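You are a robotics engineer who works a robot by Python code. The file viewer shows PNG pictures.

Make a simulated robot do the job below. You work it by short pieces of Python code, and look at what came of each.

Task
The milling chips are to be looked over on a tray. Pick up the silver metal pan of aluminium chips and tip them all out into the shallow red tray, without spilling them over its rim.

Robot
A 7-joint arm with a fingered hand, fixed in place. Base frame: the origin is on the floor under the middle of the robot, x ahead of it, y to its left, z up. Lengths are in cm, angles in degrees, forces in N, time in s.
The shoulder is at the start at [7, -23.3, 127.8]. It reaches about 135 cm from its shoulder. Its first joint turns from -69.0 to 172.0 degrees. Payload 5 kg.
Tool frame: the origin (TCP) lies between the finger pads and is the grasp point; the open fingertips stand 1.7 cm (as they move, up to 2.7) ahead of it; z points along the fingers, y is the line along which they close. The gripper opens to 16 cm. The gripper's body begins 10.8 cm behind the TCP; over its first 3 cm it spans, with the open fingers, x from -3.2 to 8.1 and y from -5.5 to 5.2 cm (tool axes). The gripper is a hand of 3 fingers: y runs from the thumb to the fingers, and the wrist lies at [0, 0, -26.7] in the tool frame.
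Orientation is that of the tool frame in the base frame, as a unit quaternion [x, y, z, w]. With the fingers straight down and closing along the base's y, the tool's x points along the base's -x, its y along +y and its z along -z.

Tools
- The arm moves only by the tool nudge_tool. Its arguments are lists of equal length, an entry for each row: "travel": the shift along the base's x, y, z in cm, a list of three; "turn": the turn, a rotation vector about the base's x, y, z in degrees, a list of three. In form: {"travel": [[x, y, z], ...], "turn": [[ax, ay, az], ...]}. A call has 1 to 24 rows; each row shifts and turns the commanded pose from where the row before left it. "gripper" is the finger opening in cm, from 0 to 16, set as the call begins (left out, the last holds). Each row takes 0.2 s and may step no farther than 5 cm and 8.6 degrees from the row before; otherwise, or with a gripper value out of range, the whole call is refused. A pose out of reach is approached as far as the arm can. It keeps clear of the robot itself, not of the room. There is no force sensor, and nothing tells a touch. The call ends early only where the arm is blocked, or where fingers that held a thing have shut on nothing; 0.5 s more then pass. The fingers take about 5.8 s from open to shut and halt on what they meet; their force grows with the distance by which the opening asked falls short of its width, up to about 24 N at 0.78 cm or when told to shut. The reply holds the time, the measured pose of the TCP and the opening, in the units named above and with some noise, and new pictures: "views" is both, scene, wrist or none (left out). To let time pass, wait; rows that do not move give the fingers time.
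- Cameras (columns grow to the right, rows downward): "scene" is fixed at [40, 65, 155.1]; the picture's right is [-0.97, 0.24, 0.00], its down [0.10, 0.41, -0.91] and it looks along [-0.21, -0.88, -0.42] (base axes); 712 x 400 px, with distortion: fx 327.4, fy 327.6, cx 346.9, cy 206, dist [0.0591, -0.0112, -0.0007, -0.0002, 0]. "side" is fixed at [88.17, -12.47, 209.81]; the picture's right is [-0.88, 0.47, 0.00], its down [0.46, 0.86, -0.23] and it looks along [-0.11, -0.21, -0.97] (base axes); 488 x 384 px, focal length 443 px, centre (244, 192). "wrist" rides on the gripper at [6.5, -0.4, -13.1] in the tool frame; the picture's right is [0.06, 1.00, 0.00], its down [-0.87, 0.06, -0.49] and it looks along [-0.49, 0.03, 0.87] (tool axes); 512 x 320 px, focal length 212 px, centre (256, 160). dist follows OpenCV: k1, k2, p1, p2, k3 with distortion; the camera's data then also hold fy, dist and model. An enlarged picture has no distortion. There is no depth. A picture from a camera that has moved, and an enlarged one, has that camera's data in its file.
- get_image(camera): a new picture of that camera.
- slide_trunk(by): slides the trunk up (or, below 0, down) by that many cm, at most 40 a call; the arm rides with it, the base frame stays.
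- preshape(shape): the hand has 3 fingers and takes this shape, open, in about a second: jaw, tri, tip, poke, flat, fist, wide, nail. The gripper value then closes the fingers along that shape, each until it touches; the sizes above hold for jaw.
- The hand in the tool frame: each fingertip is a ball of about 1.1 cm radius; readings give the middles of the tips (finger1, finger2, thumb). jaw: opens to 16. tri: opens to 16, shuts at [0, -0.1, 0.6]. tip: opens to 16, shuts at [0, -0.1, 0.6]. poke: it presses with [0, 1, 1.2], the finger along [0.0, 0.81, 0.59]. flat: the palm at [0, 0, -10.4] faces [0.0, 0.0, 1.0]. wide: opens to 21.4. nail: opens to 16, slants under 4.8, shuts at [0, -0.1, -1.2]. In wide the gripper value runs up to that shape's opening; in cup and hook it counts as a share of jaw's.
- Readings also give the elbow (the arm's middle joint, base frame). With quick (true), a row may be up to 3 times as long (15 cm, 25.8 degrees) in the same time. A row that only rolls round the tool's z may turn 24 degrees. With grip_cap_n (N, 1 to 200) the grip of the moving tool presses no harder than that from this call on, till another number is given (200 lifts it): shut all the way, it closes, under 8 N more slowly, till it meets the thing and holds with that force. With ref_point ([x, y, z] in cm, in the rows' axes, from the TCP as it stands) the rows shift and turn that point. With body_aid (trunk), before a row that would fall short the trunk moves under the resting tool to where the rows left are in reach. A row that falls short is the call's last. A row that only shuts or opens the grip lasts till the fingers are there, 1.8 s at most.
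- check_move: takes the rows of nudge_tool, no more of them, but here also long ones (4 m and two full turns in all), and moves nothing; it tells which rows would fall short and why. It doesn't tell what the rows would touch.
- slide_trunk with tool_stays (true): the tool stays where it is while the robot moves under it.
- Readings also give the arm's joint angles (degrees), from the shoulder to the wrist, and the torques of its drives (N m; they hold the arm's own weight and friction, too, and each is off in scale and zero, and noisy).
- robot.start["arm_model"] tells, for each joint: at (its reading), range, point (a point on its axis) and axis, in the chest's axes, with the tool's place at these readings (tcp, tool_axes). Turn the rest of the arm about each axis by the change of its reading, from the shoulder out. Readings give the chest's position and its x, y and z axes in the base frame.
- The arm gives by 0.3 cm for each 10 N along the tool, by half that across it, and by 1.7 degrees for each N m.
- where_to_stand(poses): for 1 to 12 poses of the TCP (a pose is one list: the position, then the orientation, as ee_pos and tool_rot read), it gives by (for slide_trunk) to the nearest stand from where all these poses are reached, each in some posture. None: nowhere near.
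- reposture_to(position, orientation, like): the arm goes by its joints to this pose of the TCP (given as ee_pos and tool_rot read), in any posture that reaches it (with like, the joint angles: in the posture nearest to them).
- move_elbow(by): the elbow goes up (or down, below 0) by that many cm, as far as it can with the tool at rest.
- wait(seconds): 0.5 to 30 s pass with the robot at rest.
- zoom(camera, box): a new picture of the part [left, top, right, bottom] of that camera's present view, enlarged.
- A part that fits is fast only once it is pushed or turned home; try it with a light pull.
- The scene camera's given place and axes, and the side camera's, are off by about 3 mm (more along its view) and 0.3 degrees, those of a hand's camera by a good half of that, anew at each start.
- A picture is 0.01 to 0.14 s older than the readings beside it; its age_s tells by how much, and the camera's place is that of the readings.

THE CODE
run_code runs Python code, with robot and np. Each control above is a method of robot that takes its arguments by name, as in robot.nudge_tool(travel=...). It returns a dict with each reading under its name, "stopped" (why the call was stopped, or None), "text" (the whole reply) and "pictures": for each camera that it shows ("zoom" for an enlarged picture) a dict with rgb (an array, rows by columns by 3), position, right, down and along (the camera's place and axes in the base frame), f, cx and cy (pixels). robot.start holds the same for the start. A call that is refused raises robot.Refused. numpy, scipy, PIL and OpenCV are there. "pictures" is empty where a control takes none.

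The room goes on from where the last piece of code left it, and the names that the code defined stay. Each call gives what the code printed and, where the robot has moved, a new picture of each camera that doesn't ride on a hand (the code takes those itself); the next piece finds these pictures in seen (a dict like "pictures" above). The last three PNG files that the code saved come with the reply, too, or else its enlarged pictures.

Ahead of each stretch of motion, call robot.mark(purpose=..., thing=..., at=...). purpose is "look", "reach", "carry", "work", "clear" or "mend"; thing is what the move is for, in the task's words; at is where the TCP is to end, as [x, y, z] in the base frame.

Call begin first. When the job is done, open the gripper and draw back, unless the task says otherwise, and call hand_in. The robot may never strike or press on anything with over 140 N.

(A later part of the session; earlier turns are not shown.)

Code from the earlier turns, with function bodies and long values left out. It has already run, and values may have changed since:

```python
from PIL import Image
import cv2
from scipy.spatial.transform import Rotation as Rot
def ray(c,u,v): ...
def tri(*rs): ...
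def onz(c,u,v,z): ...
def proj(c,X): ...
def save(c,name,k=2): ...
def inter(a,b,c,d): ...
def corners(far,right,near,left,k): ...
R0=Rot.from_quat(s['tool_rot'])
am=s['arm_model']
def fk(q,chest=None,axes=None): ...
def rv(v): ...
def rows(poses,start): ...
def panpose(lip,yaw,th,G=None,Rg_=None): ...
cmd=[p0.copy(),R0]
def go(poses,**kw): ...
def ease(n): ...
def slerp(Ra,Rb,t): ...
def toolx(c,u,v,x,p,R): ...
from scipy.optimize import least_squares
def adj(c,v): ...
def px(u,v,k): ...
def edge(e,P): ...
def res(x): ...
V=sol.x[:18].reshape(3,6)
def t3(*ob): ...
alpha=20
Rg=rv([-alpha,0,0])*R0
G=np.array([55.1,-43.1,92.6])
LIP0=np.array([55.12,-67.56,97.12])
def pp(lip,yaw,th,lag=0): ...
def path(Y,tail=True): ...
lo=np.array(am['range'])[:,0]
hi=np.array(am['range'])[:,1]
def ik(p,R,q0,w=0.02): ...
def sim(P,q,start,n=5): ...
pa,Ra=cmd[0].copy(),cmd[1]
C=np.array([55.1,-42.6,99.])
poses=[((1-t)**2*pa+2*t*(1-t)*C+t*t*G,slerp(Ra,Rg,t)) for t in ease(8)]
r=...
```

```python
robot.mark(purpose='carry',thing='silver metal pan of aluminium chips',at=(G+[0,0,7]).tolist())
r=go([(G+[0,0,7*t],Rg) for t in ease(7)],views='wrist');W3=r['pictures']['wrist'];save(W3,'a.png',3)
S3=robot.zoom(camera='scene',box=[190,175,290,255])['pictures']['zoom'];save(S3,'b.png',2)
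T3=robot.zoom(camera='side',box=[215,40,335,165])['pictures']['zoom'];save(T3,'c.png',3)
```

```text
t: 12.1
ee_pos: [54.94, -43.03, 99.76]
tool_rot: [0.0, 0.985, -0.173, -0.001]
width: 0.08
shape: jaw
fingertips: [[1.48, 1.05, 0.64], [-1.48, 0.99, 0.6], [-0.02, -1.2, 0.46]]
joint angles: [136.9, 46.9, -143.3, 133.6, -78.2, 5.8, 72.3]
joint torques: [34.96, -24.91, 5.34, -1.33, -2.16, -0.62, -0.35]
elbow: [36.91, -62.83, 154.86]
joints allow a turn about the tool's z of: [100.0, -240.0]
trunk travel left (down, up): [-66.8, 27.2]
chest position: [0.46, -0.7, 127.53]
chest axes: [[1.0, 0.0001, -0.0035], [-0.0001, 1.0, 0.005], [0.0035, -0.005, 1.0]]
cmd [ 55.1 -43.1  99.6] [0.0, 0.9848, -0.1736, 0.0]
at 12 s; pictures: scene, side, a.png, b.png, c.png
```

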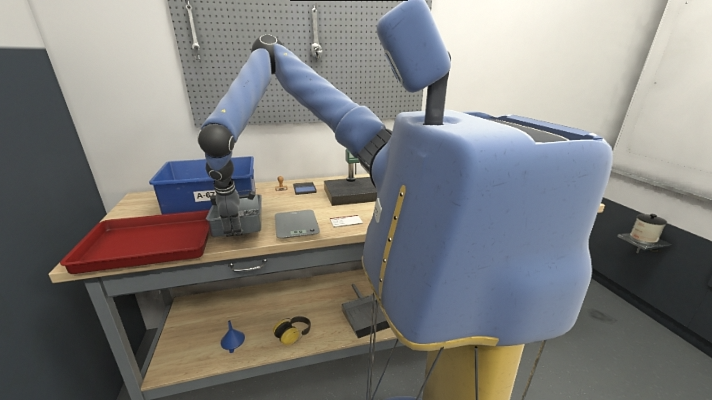

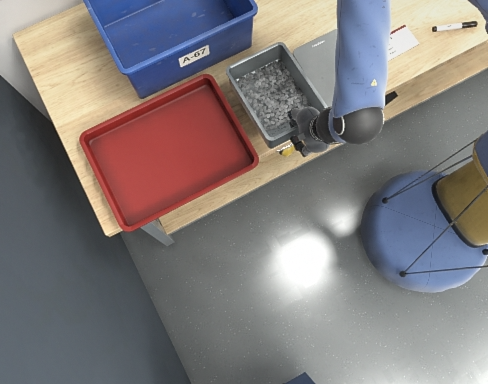

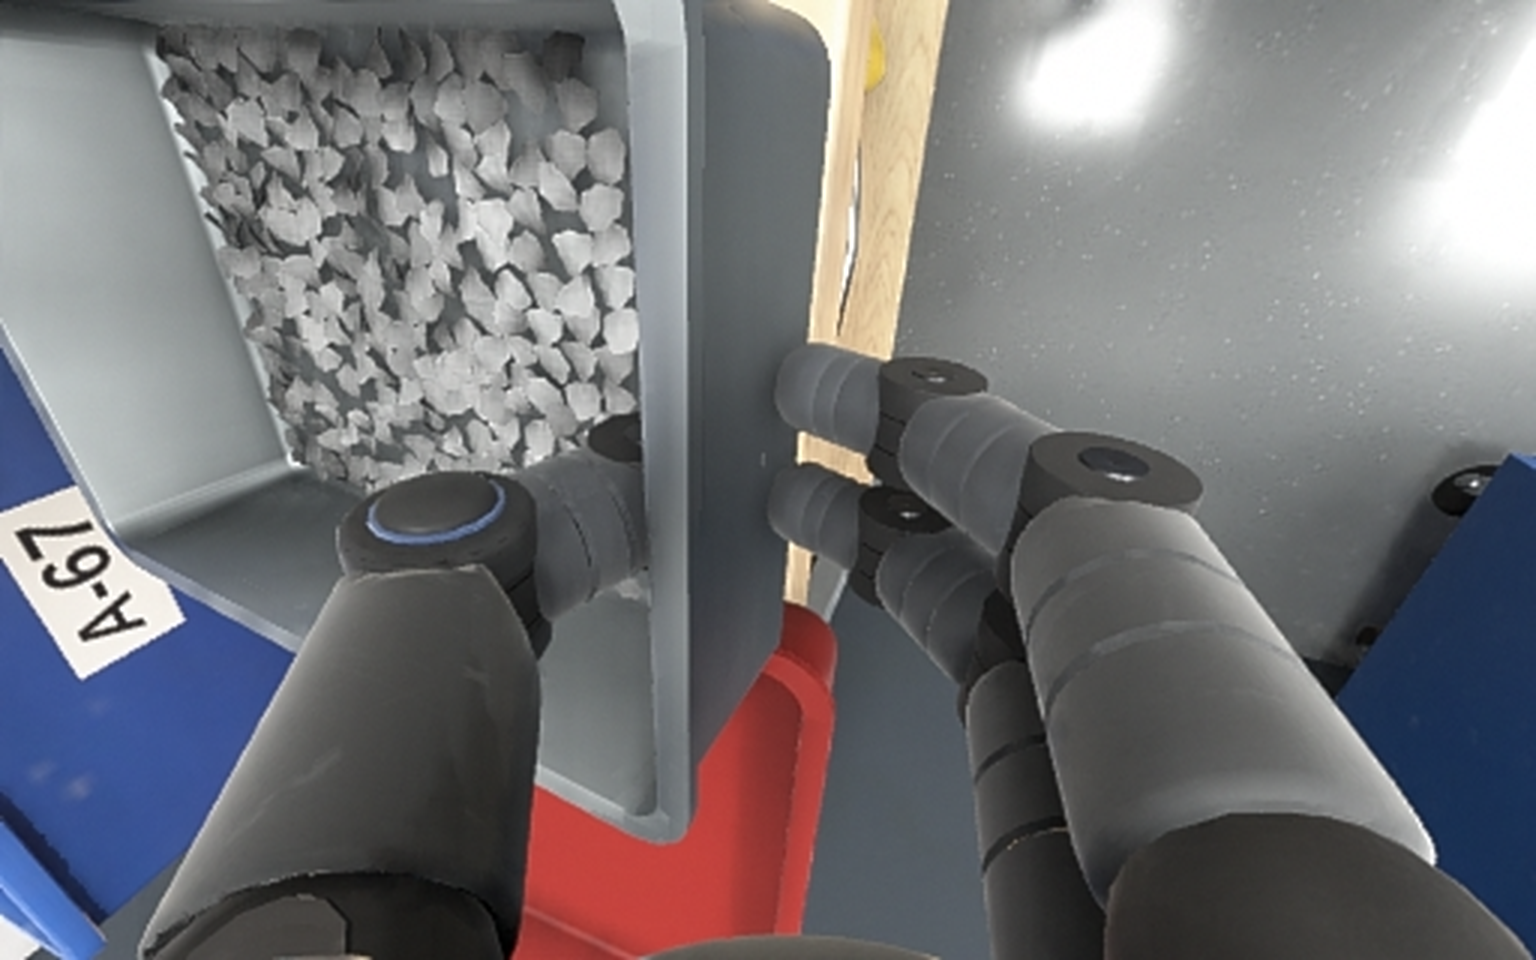

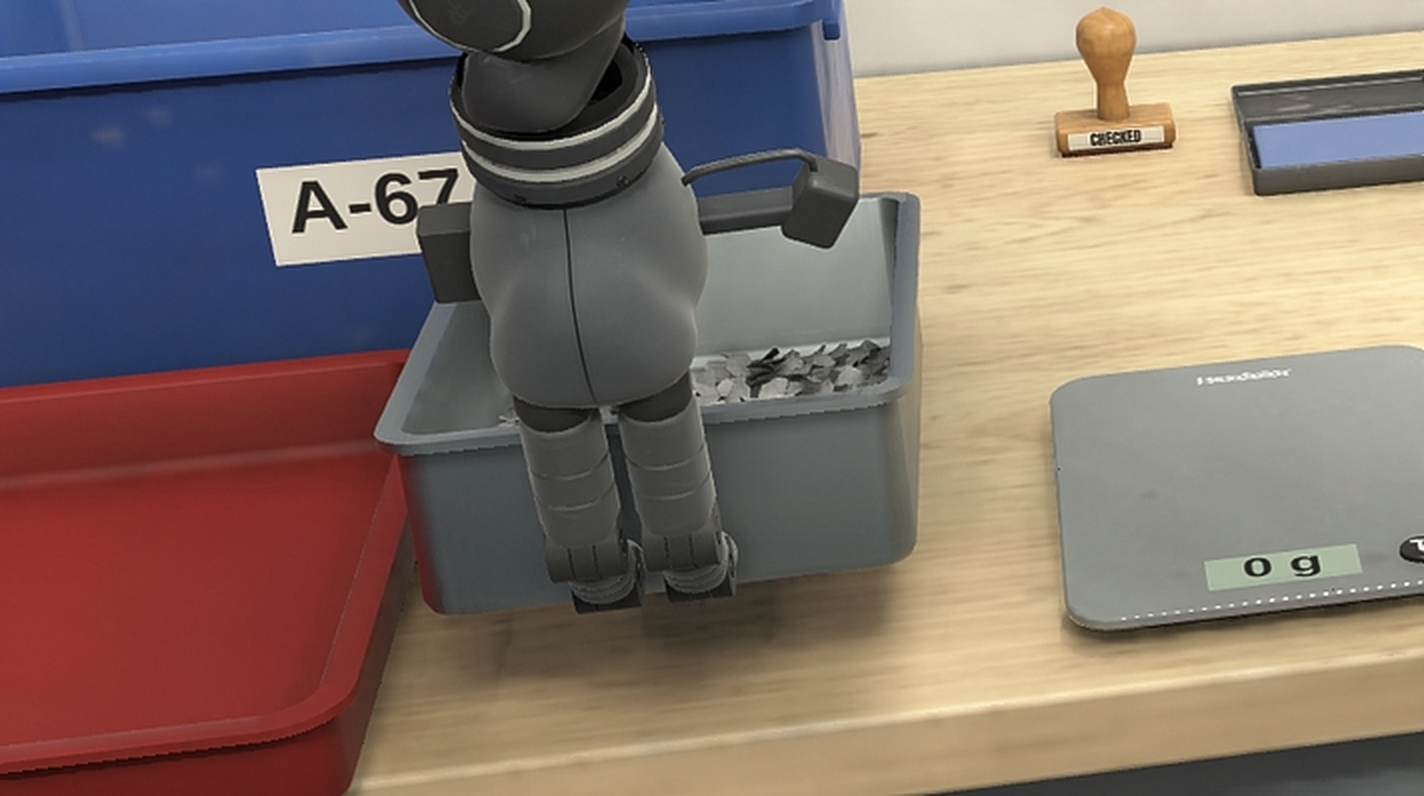

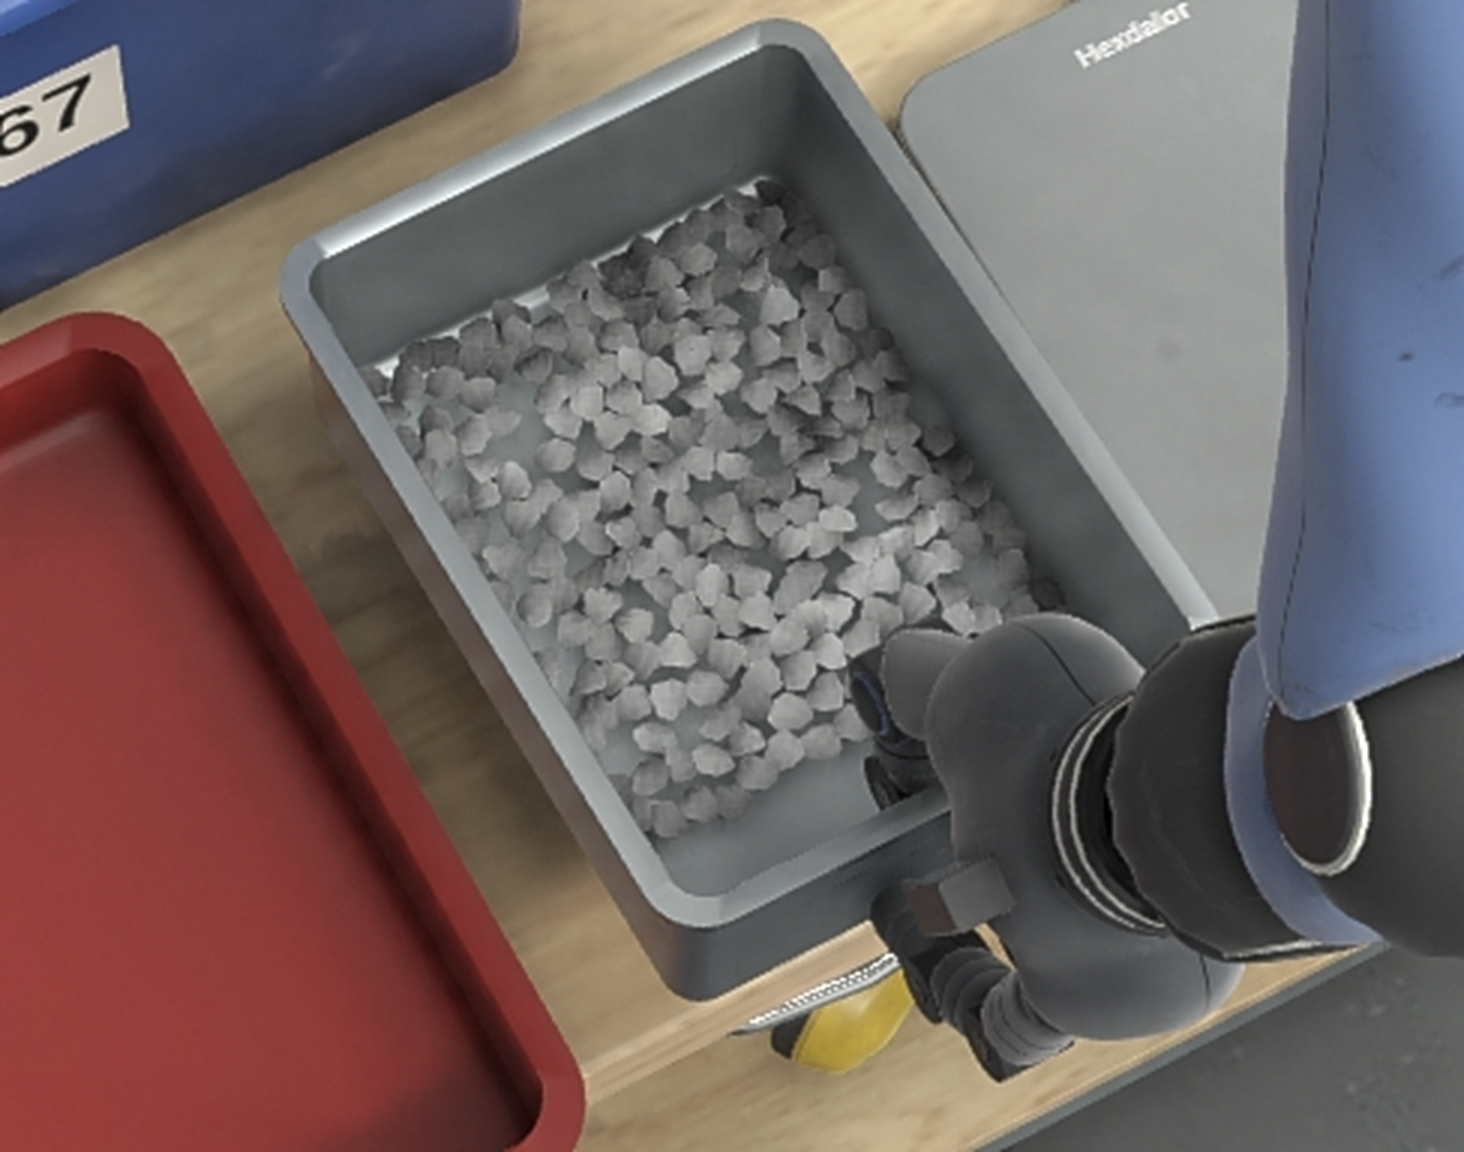

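```python
PIV=np.array([55.1,-43.3,92.0])
def rr(hx,hy,z,rad):
    o=[]
    for sx,sy,a0 in ((1,1,0),(-1,1,90),(-1,-1,180),(1,-1,270)):
        for a in np.radians(a0+np.array([0,30,60,90])):o.append([55.12+sx*(hx-rad)+rad*np.cos(a),-55.06+sy*(hy-rad)+rad*np.sin(a),z])
    o=np.array(o);return np.concatenate([np.linspace(o[i],o[(i+1)%16],8 if i%4==3 else 1,endpoint=False) for i in range(16)])
RIM=rr(9.05,12.5,97.12,1.9);BOT=rr(8.25,11.7,90.1,1.2)
def world(X,p,R,d):
    return p+(R*Rg.inv()).apply(PIV+rv([d,0,0]).apply(X-PIV)-G)
def overlay(c,g,r,ds,name,k=3):
    im=cv2.resize(c['rgb'],None,fx=k,fy=k,interpolation=cv2.INTER_CUBIC);c=adj(c,V[g])
    for d,col in zip(ds,((0,255,0),(255,255,0),(0,255,255))):
        for X in (RIM,BOT):
            q=(proj(c,world(X,np.array(r['ee_pos']),Rot.from_quat(r['tool_rot']),d))+.5)*k
            cv2.polylines(im,[q.astype(np.int32)],True,col,1)
    Image.fromarray(im).save(name)
overlay(W3,2,r,[6.5],'a.png');overlay(S3,0,r,[6.5],'b.png',2)
def pd(lip,yaw,th,d):
    R=rv([0,0,yaw])*rv([th-d,0,0])*Rg
    return (np.array(lip)-world(LIP0,np.zeros(3),R,d),R)
from scipy.interpolate import PchipInterpolator
L0=world(LIP0,cmd[0],cmd[1],6.5);print(L0)
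KEY=np.array([[0,*L0,0,6.5,6.5],[.17,56.5,-66.5,104.3,-10,7,6.5],[.42,64,-63.5,105.3,-33,9,6.5],[.72,73,-60,104.8,-60,15,6.5],[1,79,-58,103,-76,28,6.5]])
F=PchipInterpolator(KEY[:,0],KEY[:,1:])
def clear(p,R,d):
    X=np.concatenate([world(RIM*(1-t)+BOT*t,p,R,d) for t in (0,.33,.66,1)])
    def box(lo,hi): return np.linalg.norm(np.maximum(0,np.maximum(np.array(lo)-X,X-np.array(hi))),axis=1).min()
    tr=min(box([66.2,-72.7,90],[67.7,-41.1,94.6]),box([106,-72.7,90],[107.7,-41.1,94.6]),box([66.2,-72.7,90],[107.7,-71.2,94.6]),box([66.2,-42.6,90],[107.7,-41.1,94.6]))
    return np.array([box([48.5,-105,90],[89,-74.8,108.3]),tr,X[:,2].min()-90.4])
def ease2(n,a=.2):
    t=(np.arange(n)+.5)/n;v=np.minimum(1,np.minimum(t,1-t)/a);return np.cumsum(v)/v.sum()
poses=[]
for t in ease2(22):
    k=F(t);poses.append(pd(k[:3],*k[3:]));print(k,poses[-1][0],clear(*poses[-1],k[5]))
ro=rows(poses,tuple(cmd));print(np.linalg.norm(ro['travel'],axis=1),np.linalg.norm(ro['turn'],axis=1))
print(robot.check_move(**ro)['text'])
```

```text
[ 55.12 -67.98 101.34]
[ 55.12 -67.94 101.49  -0.3    6.51   6.5 ] [ 55.23 -43.05  99.75] [6.83 2.82 4.2 ]
[ 55.16 -67.79 101.93  -1.23   6.53   6.5 ] [ 55.68 -42.91 100.2 ] [6.86 2.79 4.64]
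[ 55.33 -67.53 102.63  -2.92   6.6    6.5 ] [ 56.58 -42.67 100.93] [6.91 2.8  5.34]
[ 55.72 -67.14 103.48  -5.56   6.74   6.5 ] [ 58.11 -42.36 101.85] [6.97 2.93 6.21]
[ 56.37 -66.6  104.22  -9.28   6.96   6.5 ] [ 60.37 -42.03 102.68] [7.05 3.14 6.95]
[ 57.35 -66.   104.6  -13.63   7.23   6.5 ] [ 63.2  -41.8  103.18] [7.11 3.24 7.34]
[ 58.97 -65.33 104.91 -18.76   7.61   6.5 ] [ 66.96 -41.73 103.65] [7.1  3.46 7.66]
[ 60.93 -64.62 105.14 -24.31   8.08   6.5 ] [ 71.17 -41.9  104.09] [7.08 3.71 7.91]
[ 62.93 -63.9  105.28 -29.87   8.64   6.5 ] [ 75.33 -42.28 104.47] [7.08 3.86 8.06]
[ 64.71 -63.22 105.3  -35.15   9.28   6.5 ] [ 79.05 -42.82 104.76] [7.12 3.9  8.1 ]
[ 66.48 -62.52 105.25 -40.56  10.1    6.5 ] [ 82.68 -43.55 105.08] [7.21 3.88 8.08]
[ 68.27 -61.8  105.17 -46.03  11.11   6.5 ] [ 86.21 -44.47 105.44] [7.31 3.84 8.04]
[ 70.03 -61.11 105.06 -51.33  12.3    6.5 ] [ 89.48 -45.52 105.84] [7.4  3.77 7.97]
[ 71.68 -60.48 104.93 -56.22  13.66   6.5 ] [ 92.37 -46.62 106.3 ] [7.52 4.18 7.9 ]
[ 73.17 -59.94 104.78 -60.47  15.2    6.5 ] [ 94.79 -47.67 106.82] [7.66 5.5  7.82]
[ 74.54 -59.46 104.56 -64.28  17.11   6.5 ] [ 96.86 -48.69 107.43] [7.81 6.97 7.69]
[ 75.84 -59.01 104.24 -67.83  19.49   6.5 ] [ 98.64 -49.69 108.14] [7.98 7.01 7.49]
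[ 77.05 -58.61 103.85 -71.06  22.25   6.5 ] [100.14 -50.66 108.93] [8.16 7.04 7.25]
[ 77.94 -58.32 103.49 -73.38  24.67   6.5 ] [101.11 -51.38 109.6 ] [8.3  7.05 7.05]
[ 78.54 -58.13 103.22 -74.89  26.49   6.5 ] [101.69 -51.86 110.09] [8.37 7.05 6.9 ]
[ 78.89 -58.03 103.06 -75.73  27.62   6.5 ] [101.99 -52.14 110.4 ] [8.41 6.96 6.81]
[ 79.  -58.  103.  -76.   28.    6.5] [102.08 -52.23 110.5 ] [8.42 6.92 6.78]
[0.21 0.65 1.18 1.82 2.43 2.88 3.79 4.23 4.19 3.77 3.72 3.66 3.46 3.13
 2.69 2.38 2.17 1.95 1.39 0.9  0.51 0.16] [0.3  0.93 1.69 2.64 3.73 4.35 5.15 5.56 5.59 5.32 5.47 5.56 5.43 5.08
 4.52 4.26 4.27 4.25 3.35 2.37 1.41 0.47]
would fall short: row 16 (row 16: joint 3, 5 at its end (1 is at the shoulder); short by 1.4 cm and 2.0 degrees; another posture of the arm reaches the last pose; with body_aid the robot looks for a place from which the rows are in reach)
fingertips at the last pose, as now bent (base frame): [[102.6, -50.4, 110.1], [103.3, -53.3, 110.1], [100.8, -52.4, 110.1]]
at 12 s; pictures: scene, side, a.png, b.png
```

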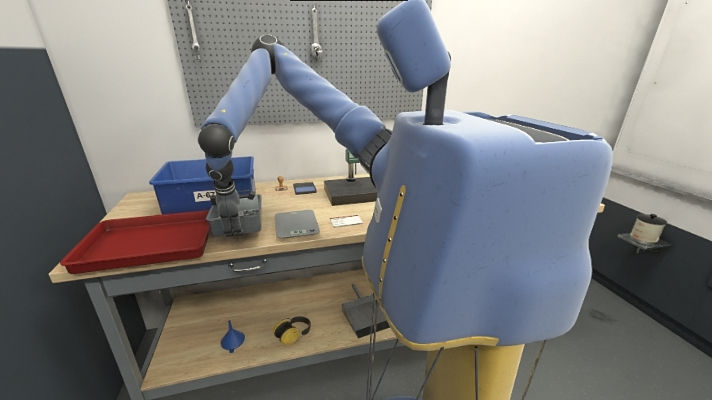

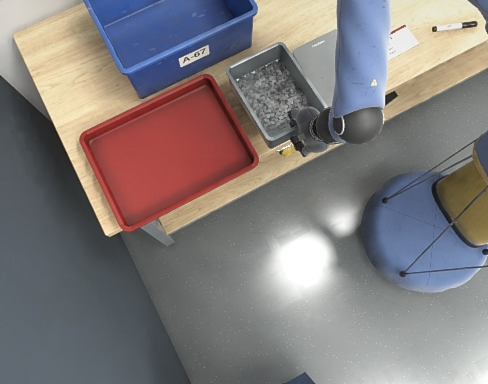

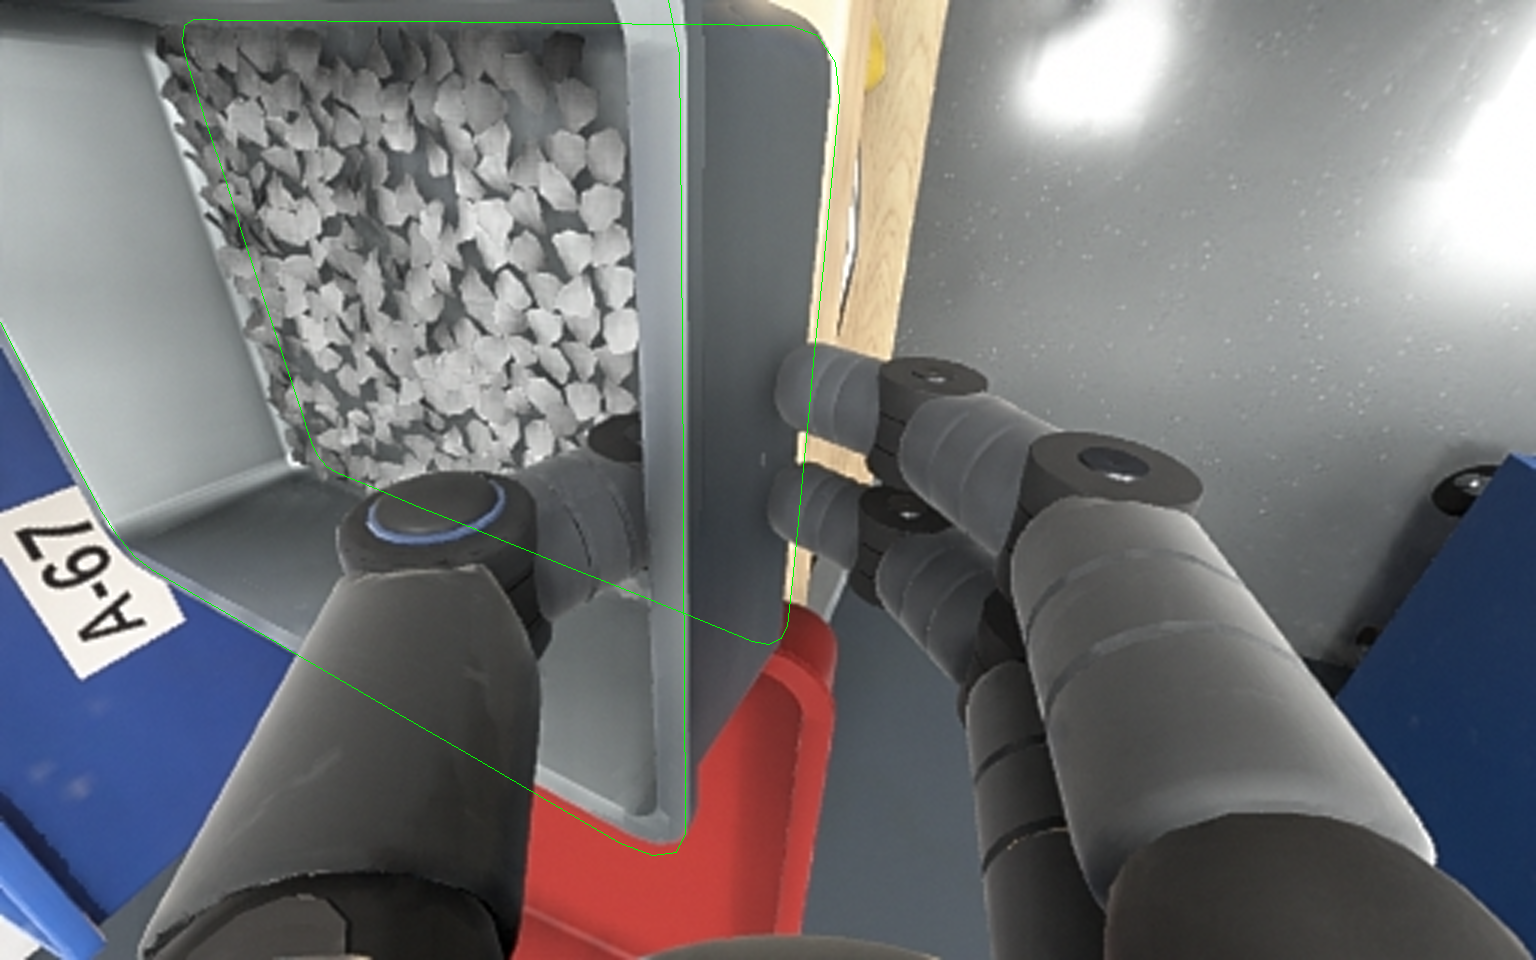

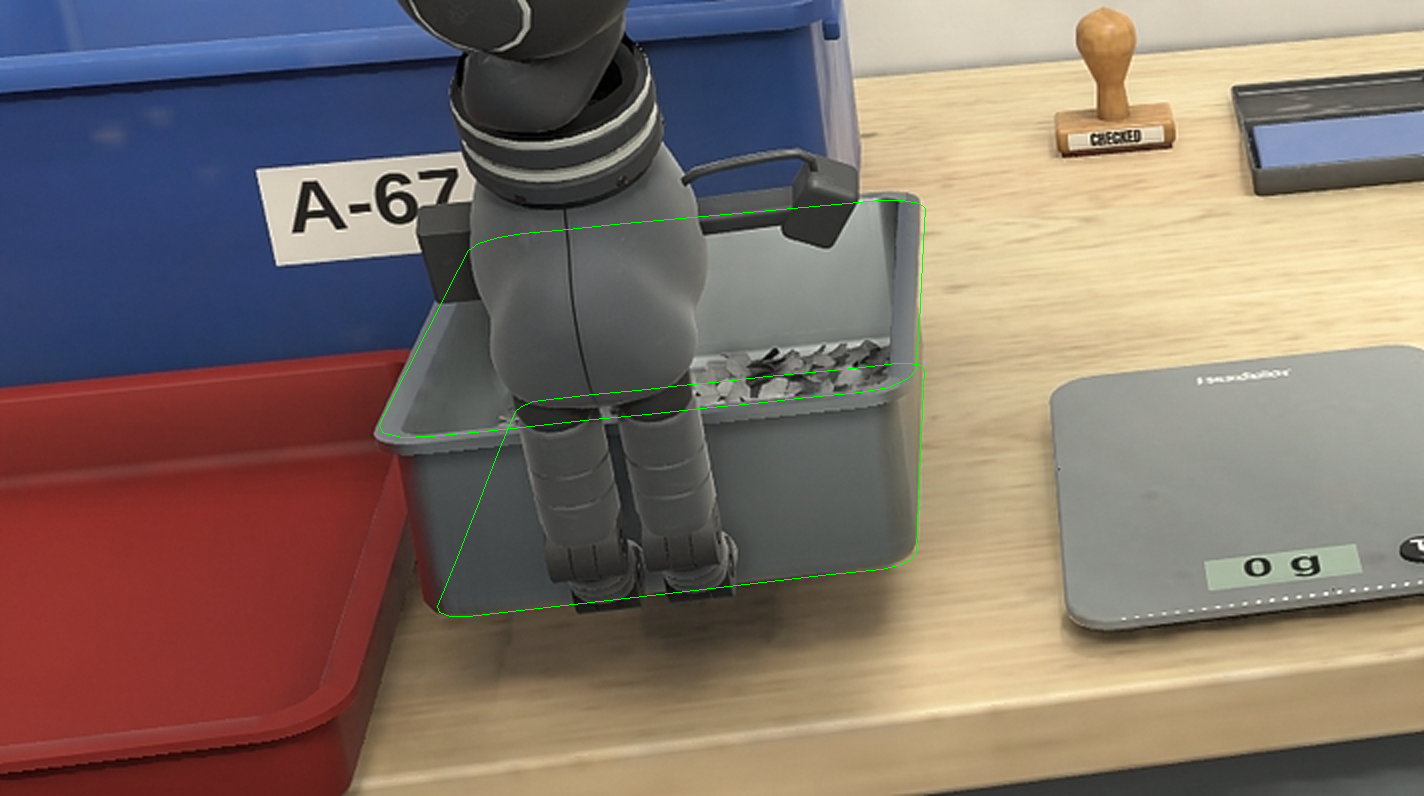

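```python
L0=world(LIP0,cmd[0],cmd[1],6)
KEY1=np.array([[0,*L0,0,6,6],[.17,56.5,-66.5,104.3,-9,6.5,6],[.42,63.5,-63.5,105.3,-28,9,6],[.72,72,-60.5,104.8,-51,16,6],[1,78,-58.5,103,-69,28,6]])
F=PchipInterpolator(KEY1[:,0],KEY1[:,1:])
poses=[pd(k[:3],*k[3:]) for k in F(ease2(22))]
print(np.min([clear(*p,6) for p in poses],axis=0))
ck=robot.check_move(**rows(poses,tuple(cmd)));print(ck['text'])
if ck['text'].startswith('every'):
    robot.mark(purpose='carry',thing='silver metal pan of aluminium chips',at=poses[-1][0].tolist())
    r=go(poses,views='wrist');overlay(r['pictures']['wrist'],2,r,[6],'a.png')
    overlay(robot.zoom(camera='scene',box=[40,145,240,285])['pictures']['zoom'],0,r,[6],'b.png',2)
    overlay(robot.zoom(camera='side',box=[60,60,280,240])['pictures']['zoom'],1,r,[6],'c.png',2)
```

```text
[6.85 2.82 4.39]
every row is in reach
fingertips at the last pose, as now bent (base frame): [[100.5, -48.0, 110.1], [101.6, -50.8, 110.1], [99.0, -50.2, 110.1]]
t: 17.6
ee_pos: [99.97, -49.7, 110.58]
tool_rot: [0.564, 0.826, 0.015, 0.011]
width: 0.09
shape: jaw
fingertips: [[1.48, 1.05, 0.64], [-1.48, 0.99, 0.6], [-0.02, -1.2, 0.46]]
joint angles: [116.1, 27.6, -136.4, 47.7, -78.4, 39.0, 84.3]
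joint torques: [65.27, -16.13, 3.79, -8.04, -0.34, -0.26, -0.31]
elbow: [53.57, -46.91, 147.61]
joints allow a turn about the tool's z of: [90.0, -260.0]
trunk travel left (down, up): [-66.8, 27.2]
chest position: [0.66, -0.55, 127.89]
chest axes: [[1.0, 0.0001, -0.0058], [0.0, 1.0, 0.0047], [0.0058, -0.0047, 1.0]]
cmd [100.2  -49.96 110.5 ] [0.5663, 0.824, 0.0144, 0.0099]
at 18 s; pictures: scene, side, a.png, b.png, c.png
```

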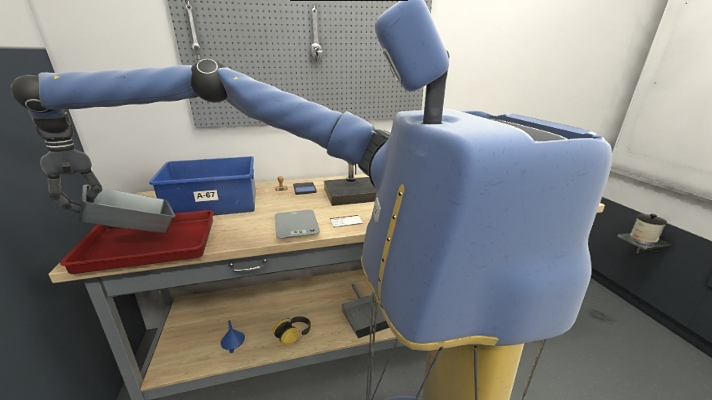

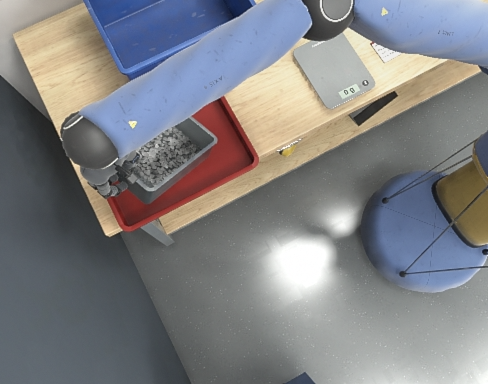

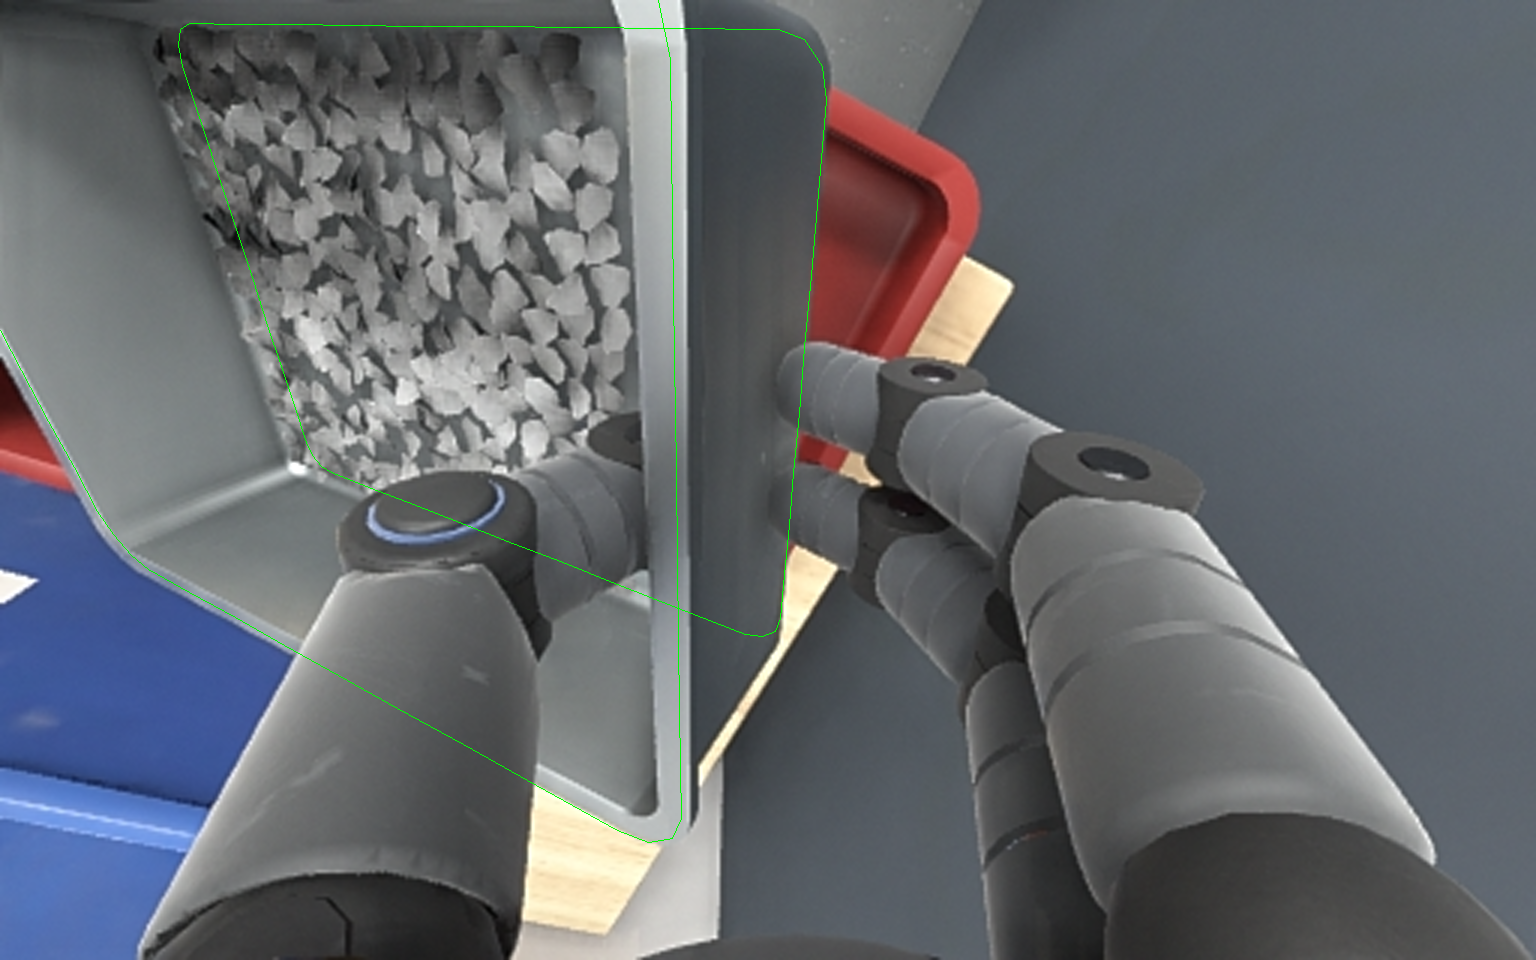

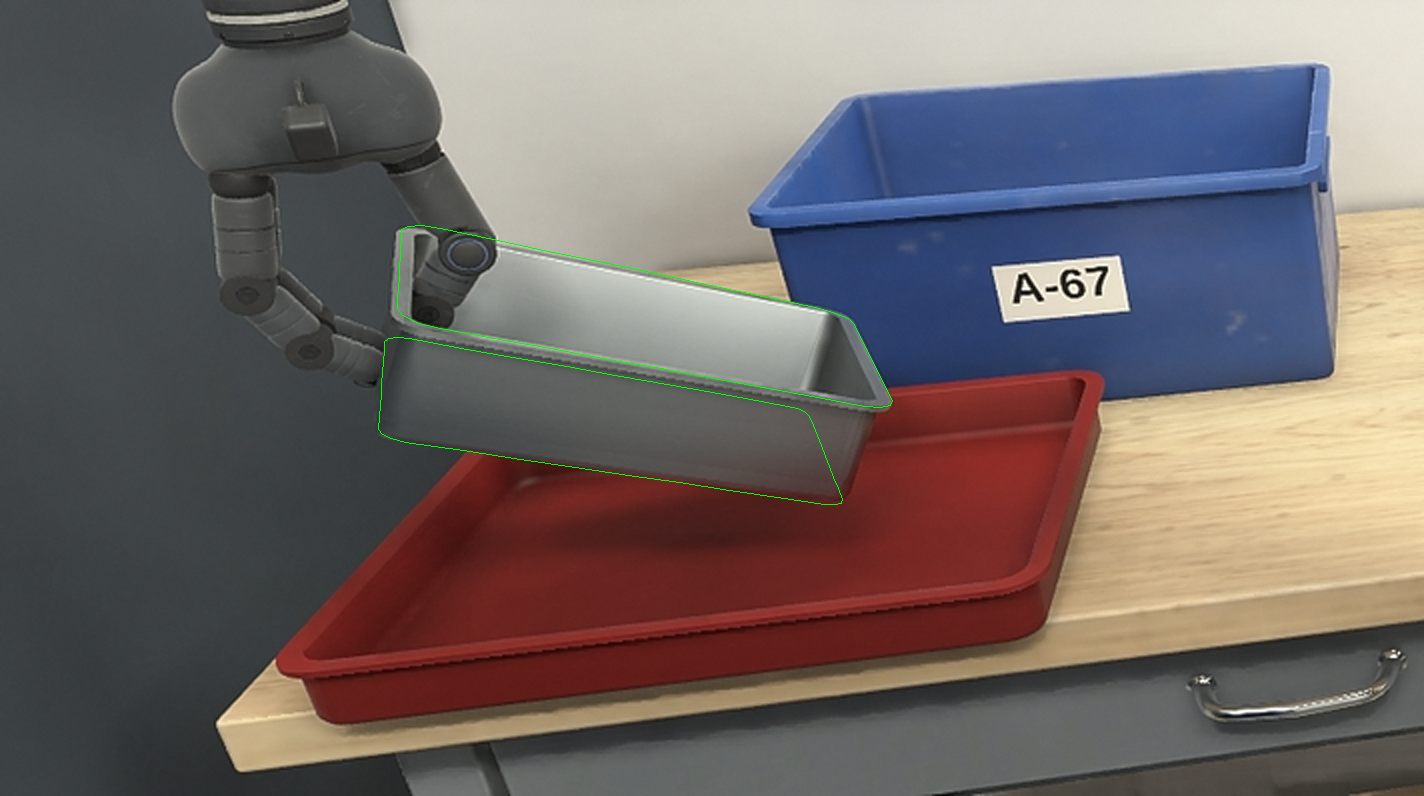

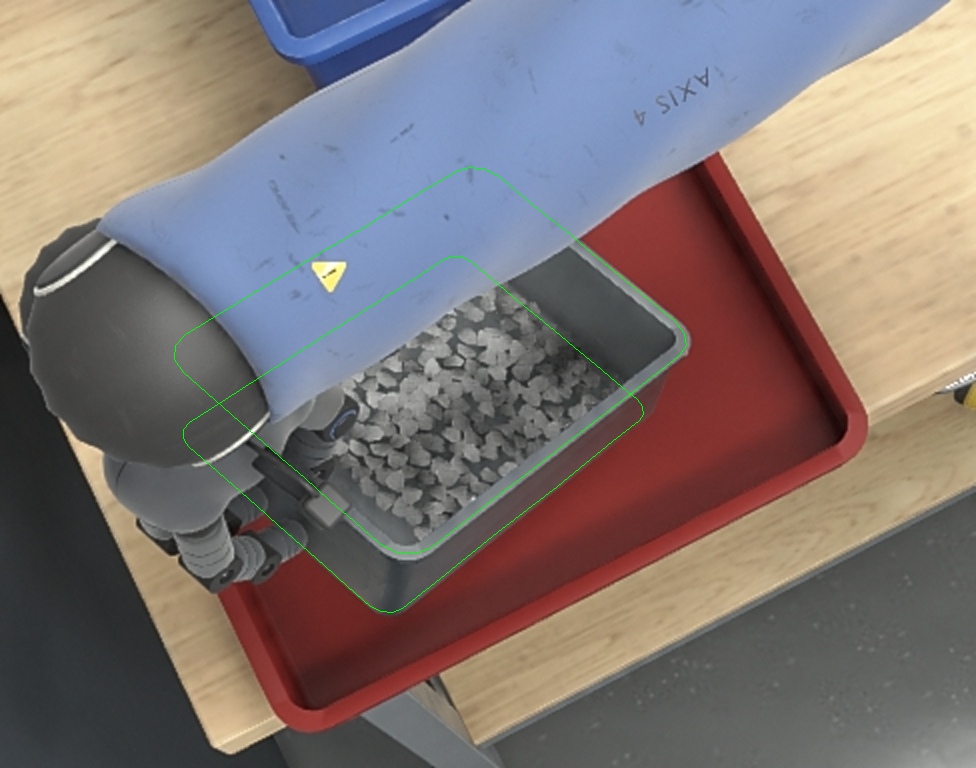

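```python
KEY2=np.array([[0,78,-58.5,103,-69,28,6],[.35,81,-57.7,100.6,-78,40,6],[.7,83.5,-57.1,98,-87,57,6],[1,85,-57,96,-90,78,6]])
F=PchipInterpolator(KEY2[:,0],KEY2[:,1:])
poses=[pd(k[:3],*k[3:]) for k in F(ease2(24,.12))]
print(np.min([clear(*p,6) for p in poses],axis=0))
ck=robot.check_move(**rows(poses,tuple(cmd)));print(ck['text'])
def show(r,ds):
    global Wl,Sl,Tl
    Wl=r['pictures']['wrist'];overlay(Wl,2,r,ds,'a.png')
    Sl=robot.zoom(camera='scene',box=[40,135,250,285])['pictures']['zoom'];overlay(Sl,0,r,ds,'b.png',2)
    Tl=robot.zoom(camera='side',box=[60,60,280,240])['pictures']['zoom'];overlay(Tl,1,r,ds,'c.png',2)
if ck['text'].startswith('every'):
    robot.mark(purpose='work',thing='tip the aluminium chips into the shallow red tray',at=poses[-1][0].tolist())
    r=go(poses,views='wrist');show(r,[6])
```

```text
[8.4  5.89 4.43]
every row is in reach
fingertips at the last pose, as now bent (base frame): [[95.5, -55.3, 119.6], [95.5, -58.3, 119.6], [94.1, -56.8, 117.9]]
t: 23.4
ee_pos: [94.1, -56.63, 119.11]
tool_rot: [0.637, 0.636, 0.308, 0.308]
width: 0.14
shape: jaw
fingertips: [[1.5, 1.0, 0.43], [-1.5, 1.02, 0.48], [0.01, -1.2, 0.47]]
joint angles: [126.8, 68.6, -120.4, 100.0, -46.7, -12.5, 117.8]
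joint torques: [38.57, -33.63, 14.32, -1.0, 2.58, -1.07, -0.26]
elbow: [26.64, -74.12, 140.46]
joints allow a turn about the tool's z of: [60.0, -290.0]
trunk travel left (down, up): [-66.8, 27.2]
chest position: [0.52, -0.72, 127.69]
chest axes: [[1.0, -0.0001, -0.004], [0.0001, 1.0, 0.0061], [0.004, -0.0061, 1.0]]
cmd [ 94.54 -56.98 119.04] [0.6355, 0.6355, 0.31, 0.31]
at 24 s; pictures: scene, side, a.png, b.png, c.png
```

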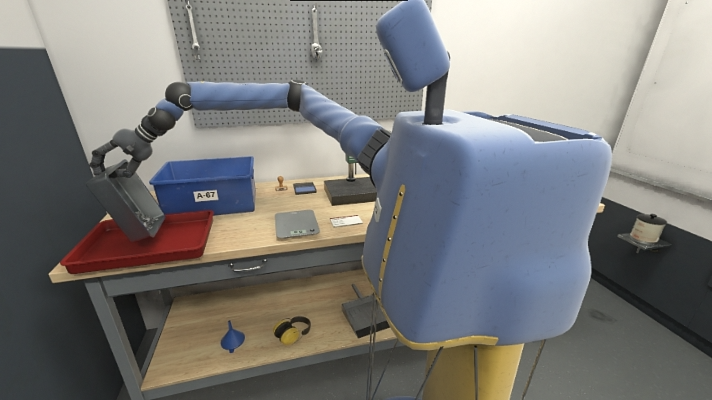

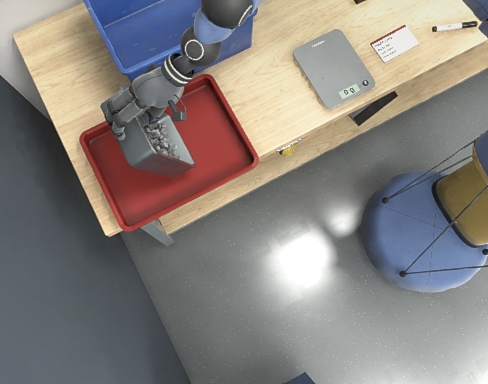

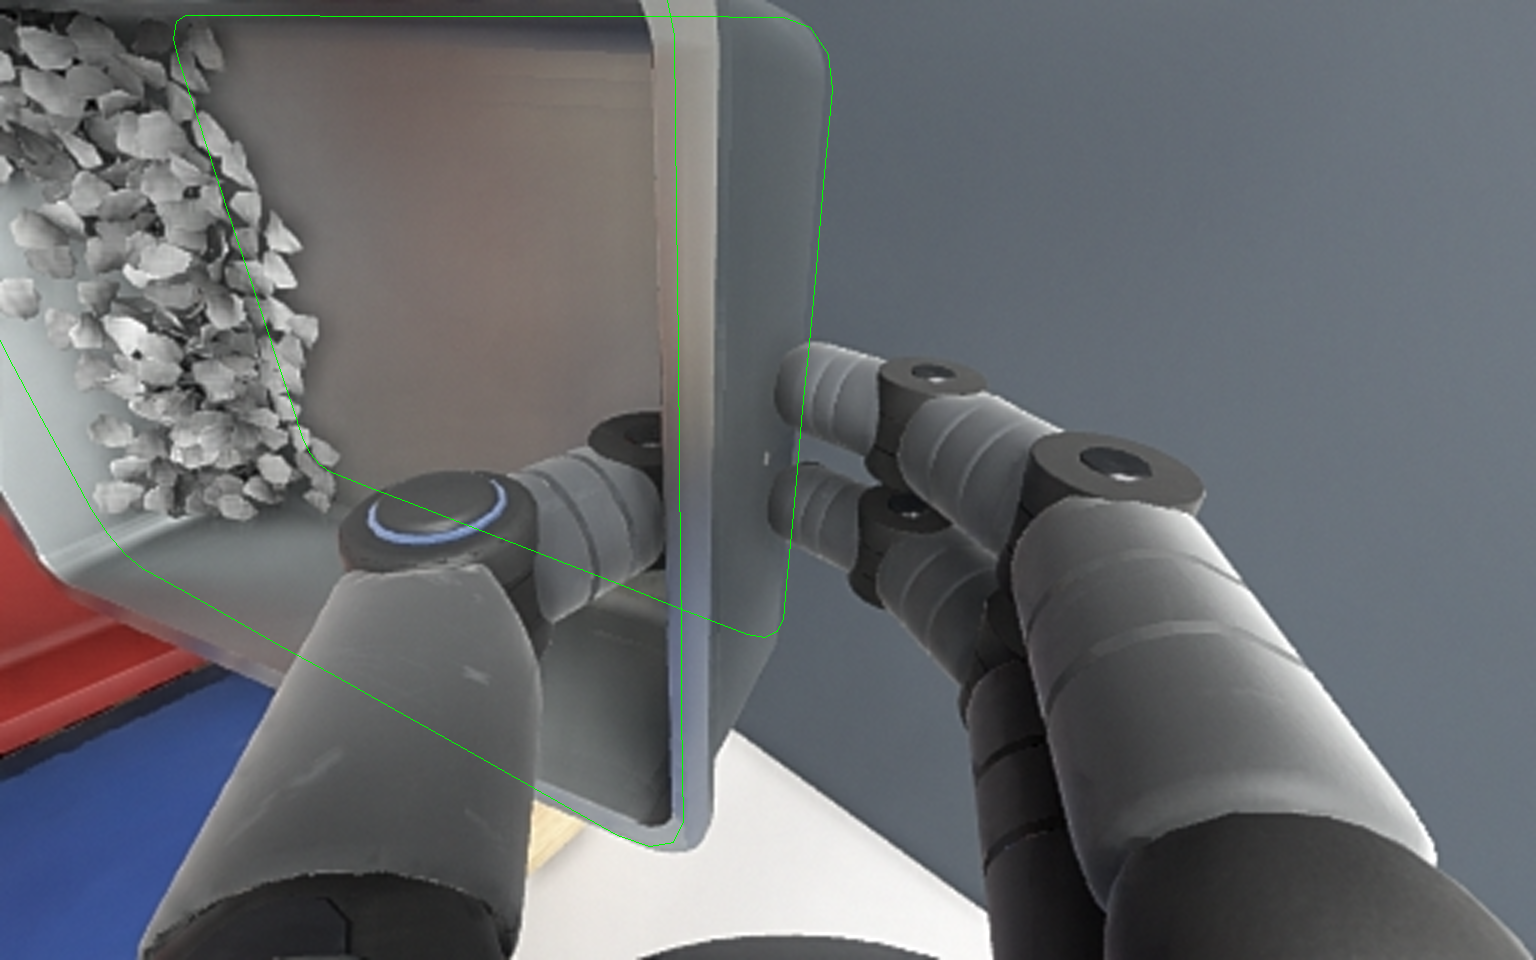

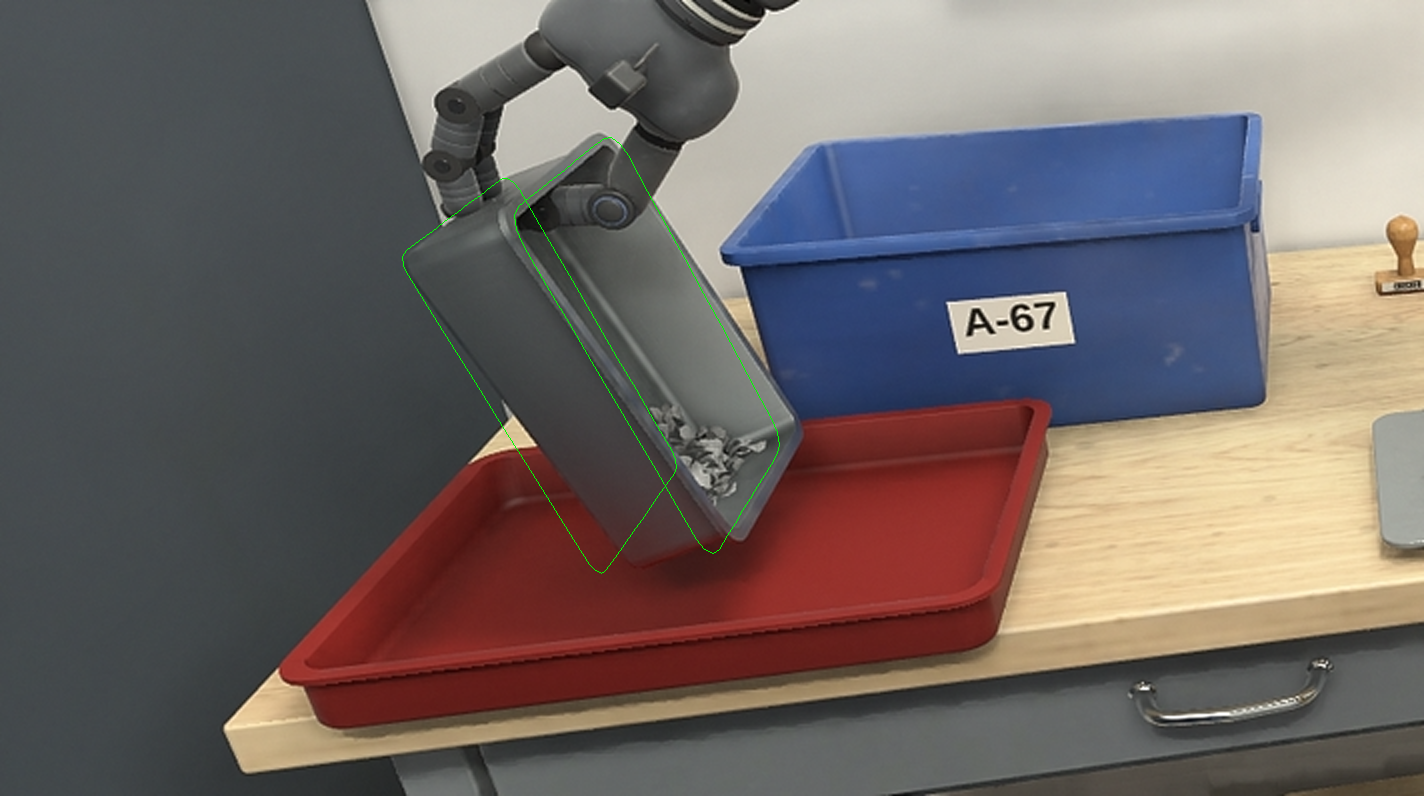

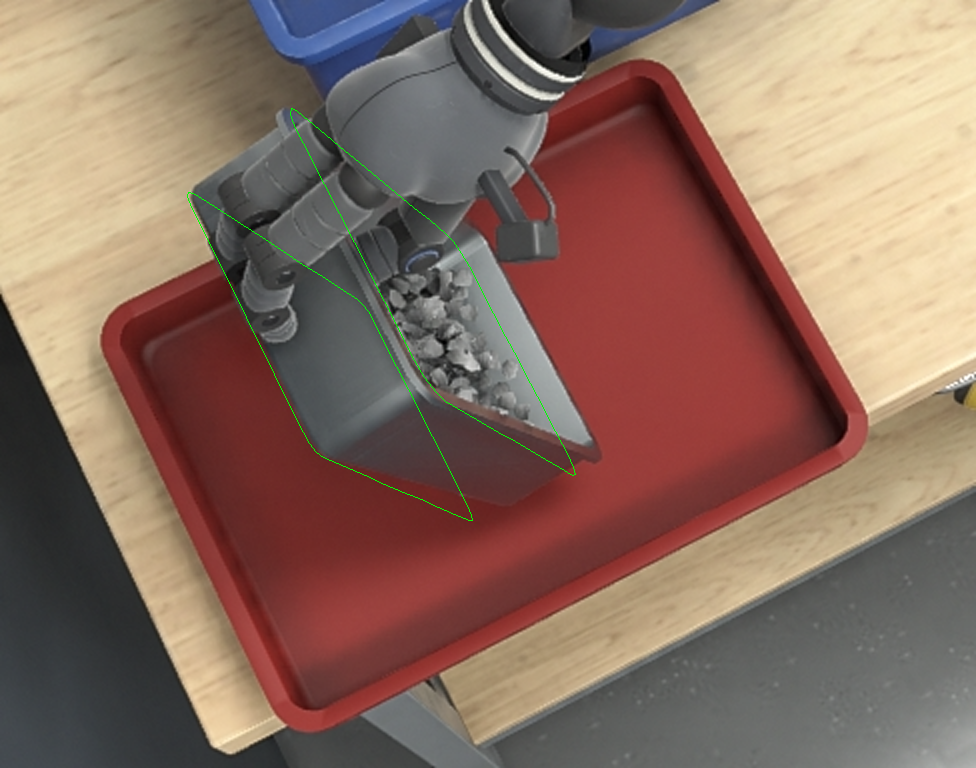

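```python
L0=world(LIP0,cmd[0],cmd[1],0.5);print(L0)
KEY3=np.array([[0,*L0,-90,72.5,.5],[.5,85,-57.2,95,-90,88,-5],[1,87.5,-57.2,94.7,-90,103,-12]])
F=PchipInterpolator(KEY3[:,0],KEY3[:,1:])
poses=[pd(k[:3],*k[3:]) for k in F(ease2(20,.12))]
for d in (0,-12,-25):print(np.min([clear(*p,d) for p in poses],axis=0),world(LIP0,*poses[-1],d))
ck=robot.check_move(**rows(poses,tuple(cmd)));print(ck['text'])
if ck['text'].startswith('every'):
    robot.mark(purpose='work',thing='tip the aluminium chips into the shallow red tray',at=poses[-1][0].tolist())
    r=go(poses,views='wrist');show(r,[-12])
```

```text
[ 82.87 -57.    97.07]
[8.55 5.27 4.14] [ 92.64 -57.2   95.34]
[8.55 5.3  4.3 ] [ 87.5 -57.2  94.7]
[8.55 5.44 4.83] [ 81.91 -57.2   95.23]
every row is in reach
fingertips at the last pose, as now bent (base frame): [[86.7, -55.5, 120.6], [86.7, -58.5, 120.6], [86.8, -57.0, 118.5]]
t: 29.4
ee_pos: [86.31, -56.91, 119.52]
tool_rot: [0.478, 0.479, 0.52, 0.521]
width: 0.06
shape: jaw
fingertips: [[1.51, 1.05, 0.65], [-1.52, 0.96, 0.61], [-0.06, -0.9, 0.28]]
joint angles: [108.8, 85.7, -125.3, 117.1, 24.6, -29.1, 79.6]
joint torques: [27.4, -20.78, 13.98, 4.87, 3.58, 0.1, -0.34]
elbow: [14.51, -79.12, 128.21]
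joints allow a turn about the tool's z of: [90.0, -250.0]
trunk travel left (down, up): [-66.8, 27.2]
chest position: [0.32, -0.82, 127.67]
chest axes: [[1.0, 0.0, -0.0031], [0.0, 1.0, 0.0063], [0.0031, -0.0063, 1.0]]
cmd [ 86.4  -57.18 119.42] [0.4777, 0.4777, 0.5213, 0.5213]
at 29 s; pictures: scene, side, a.png, b.png, c.png
```

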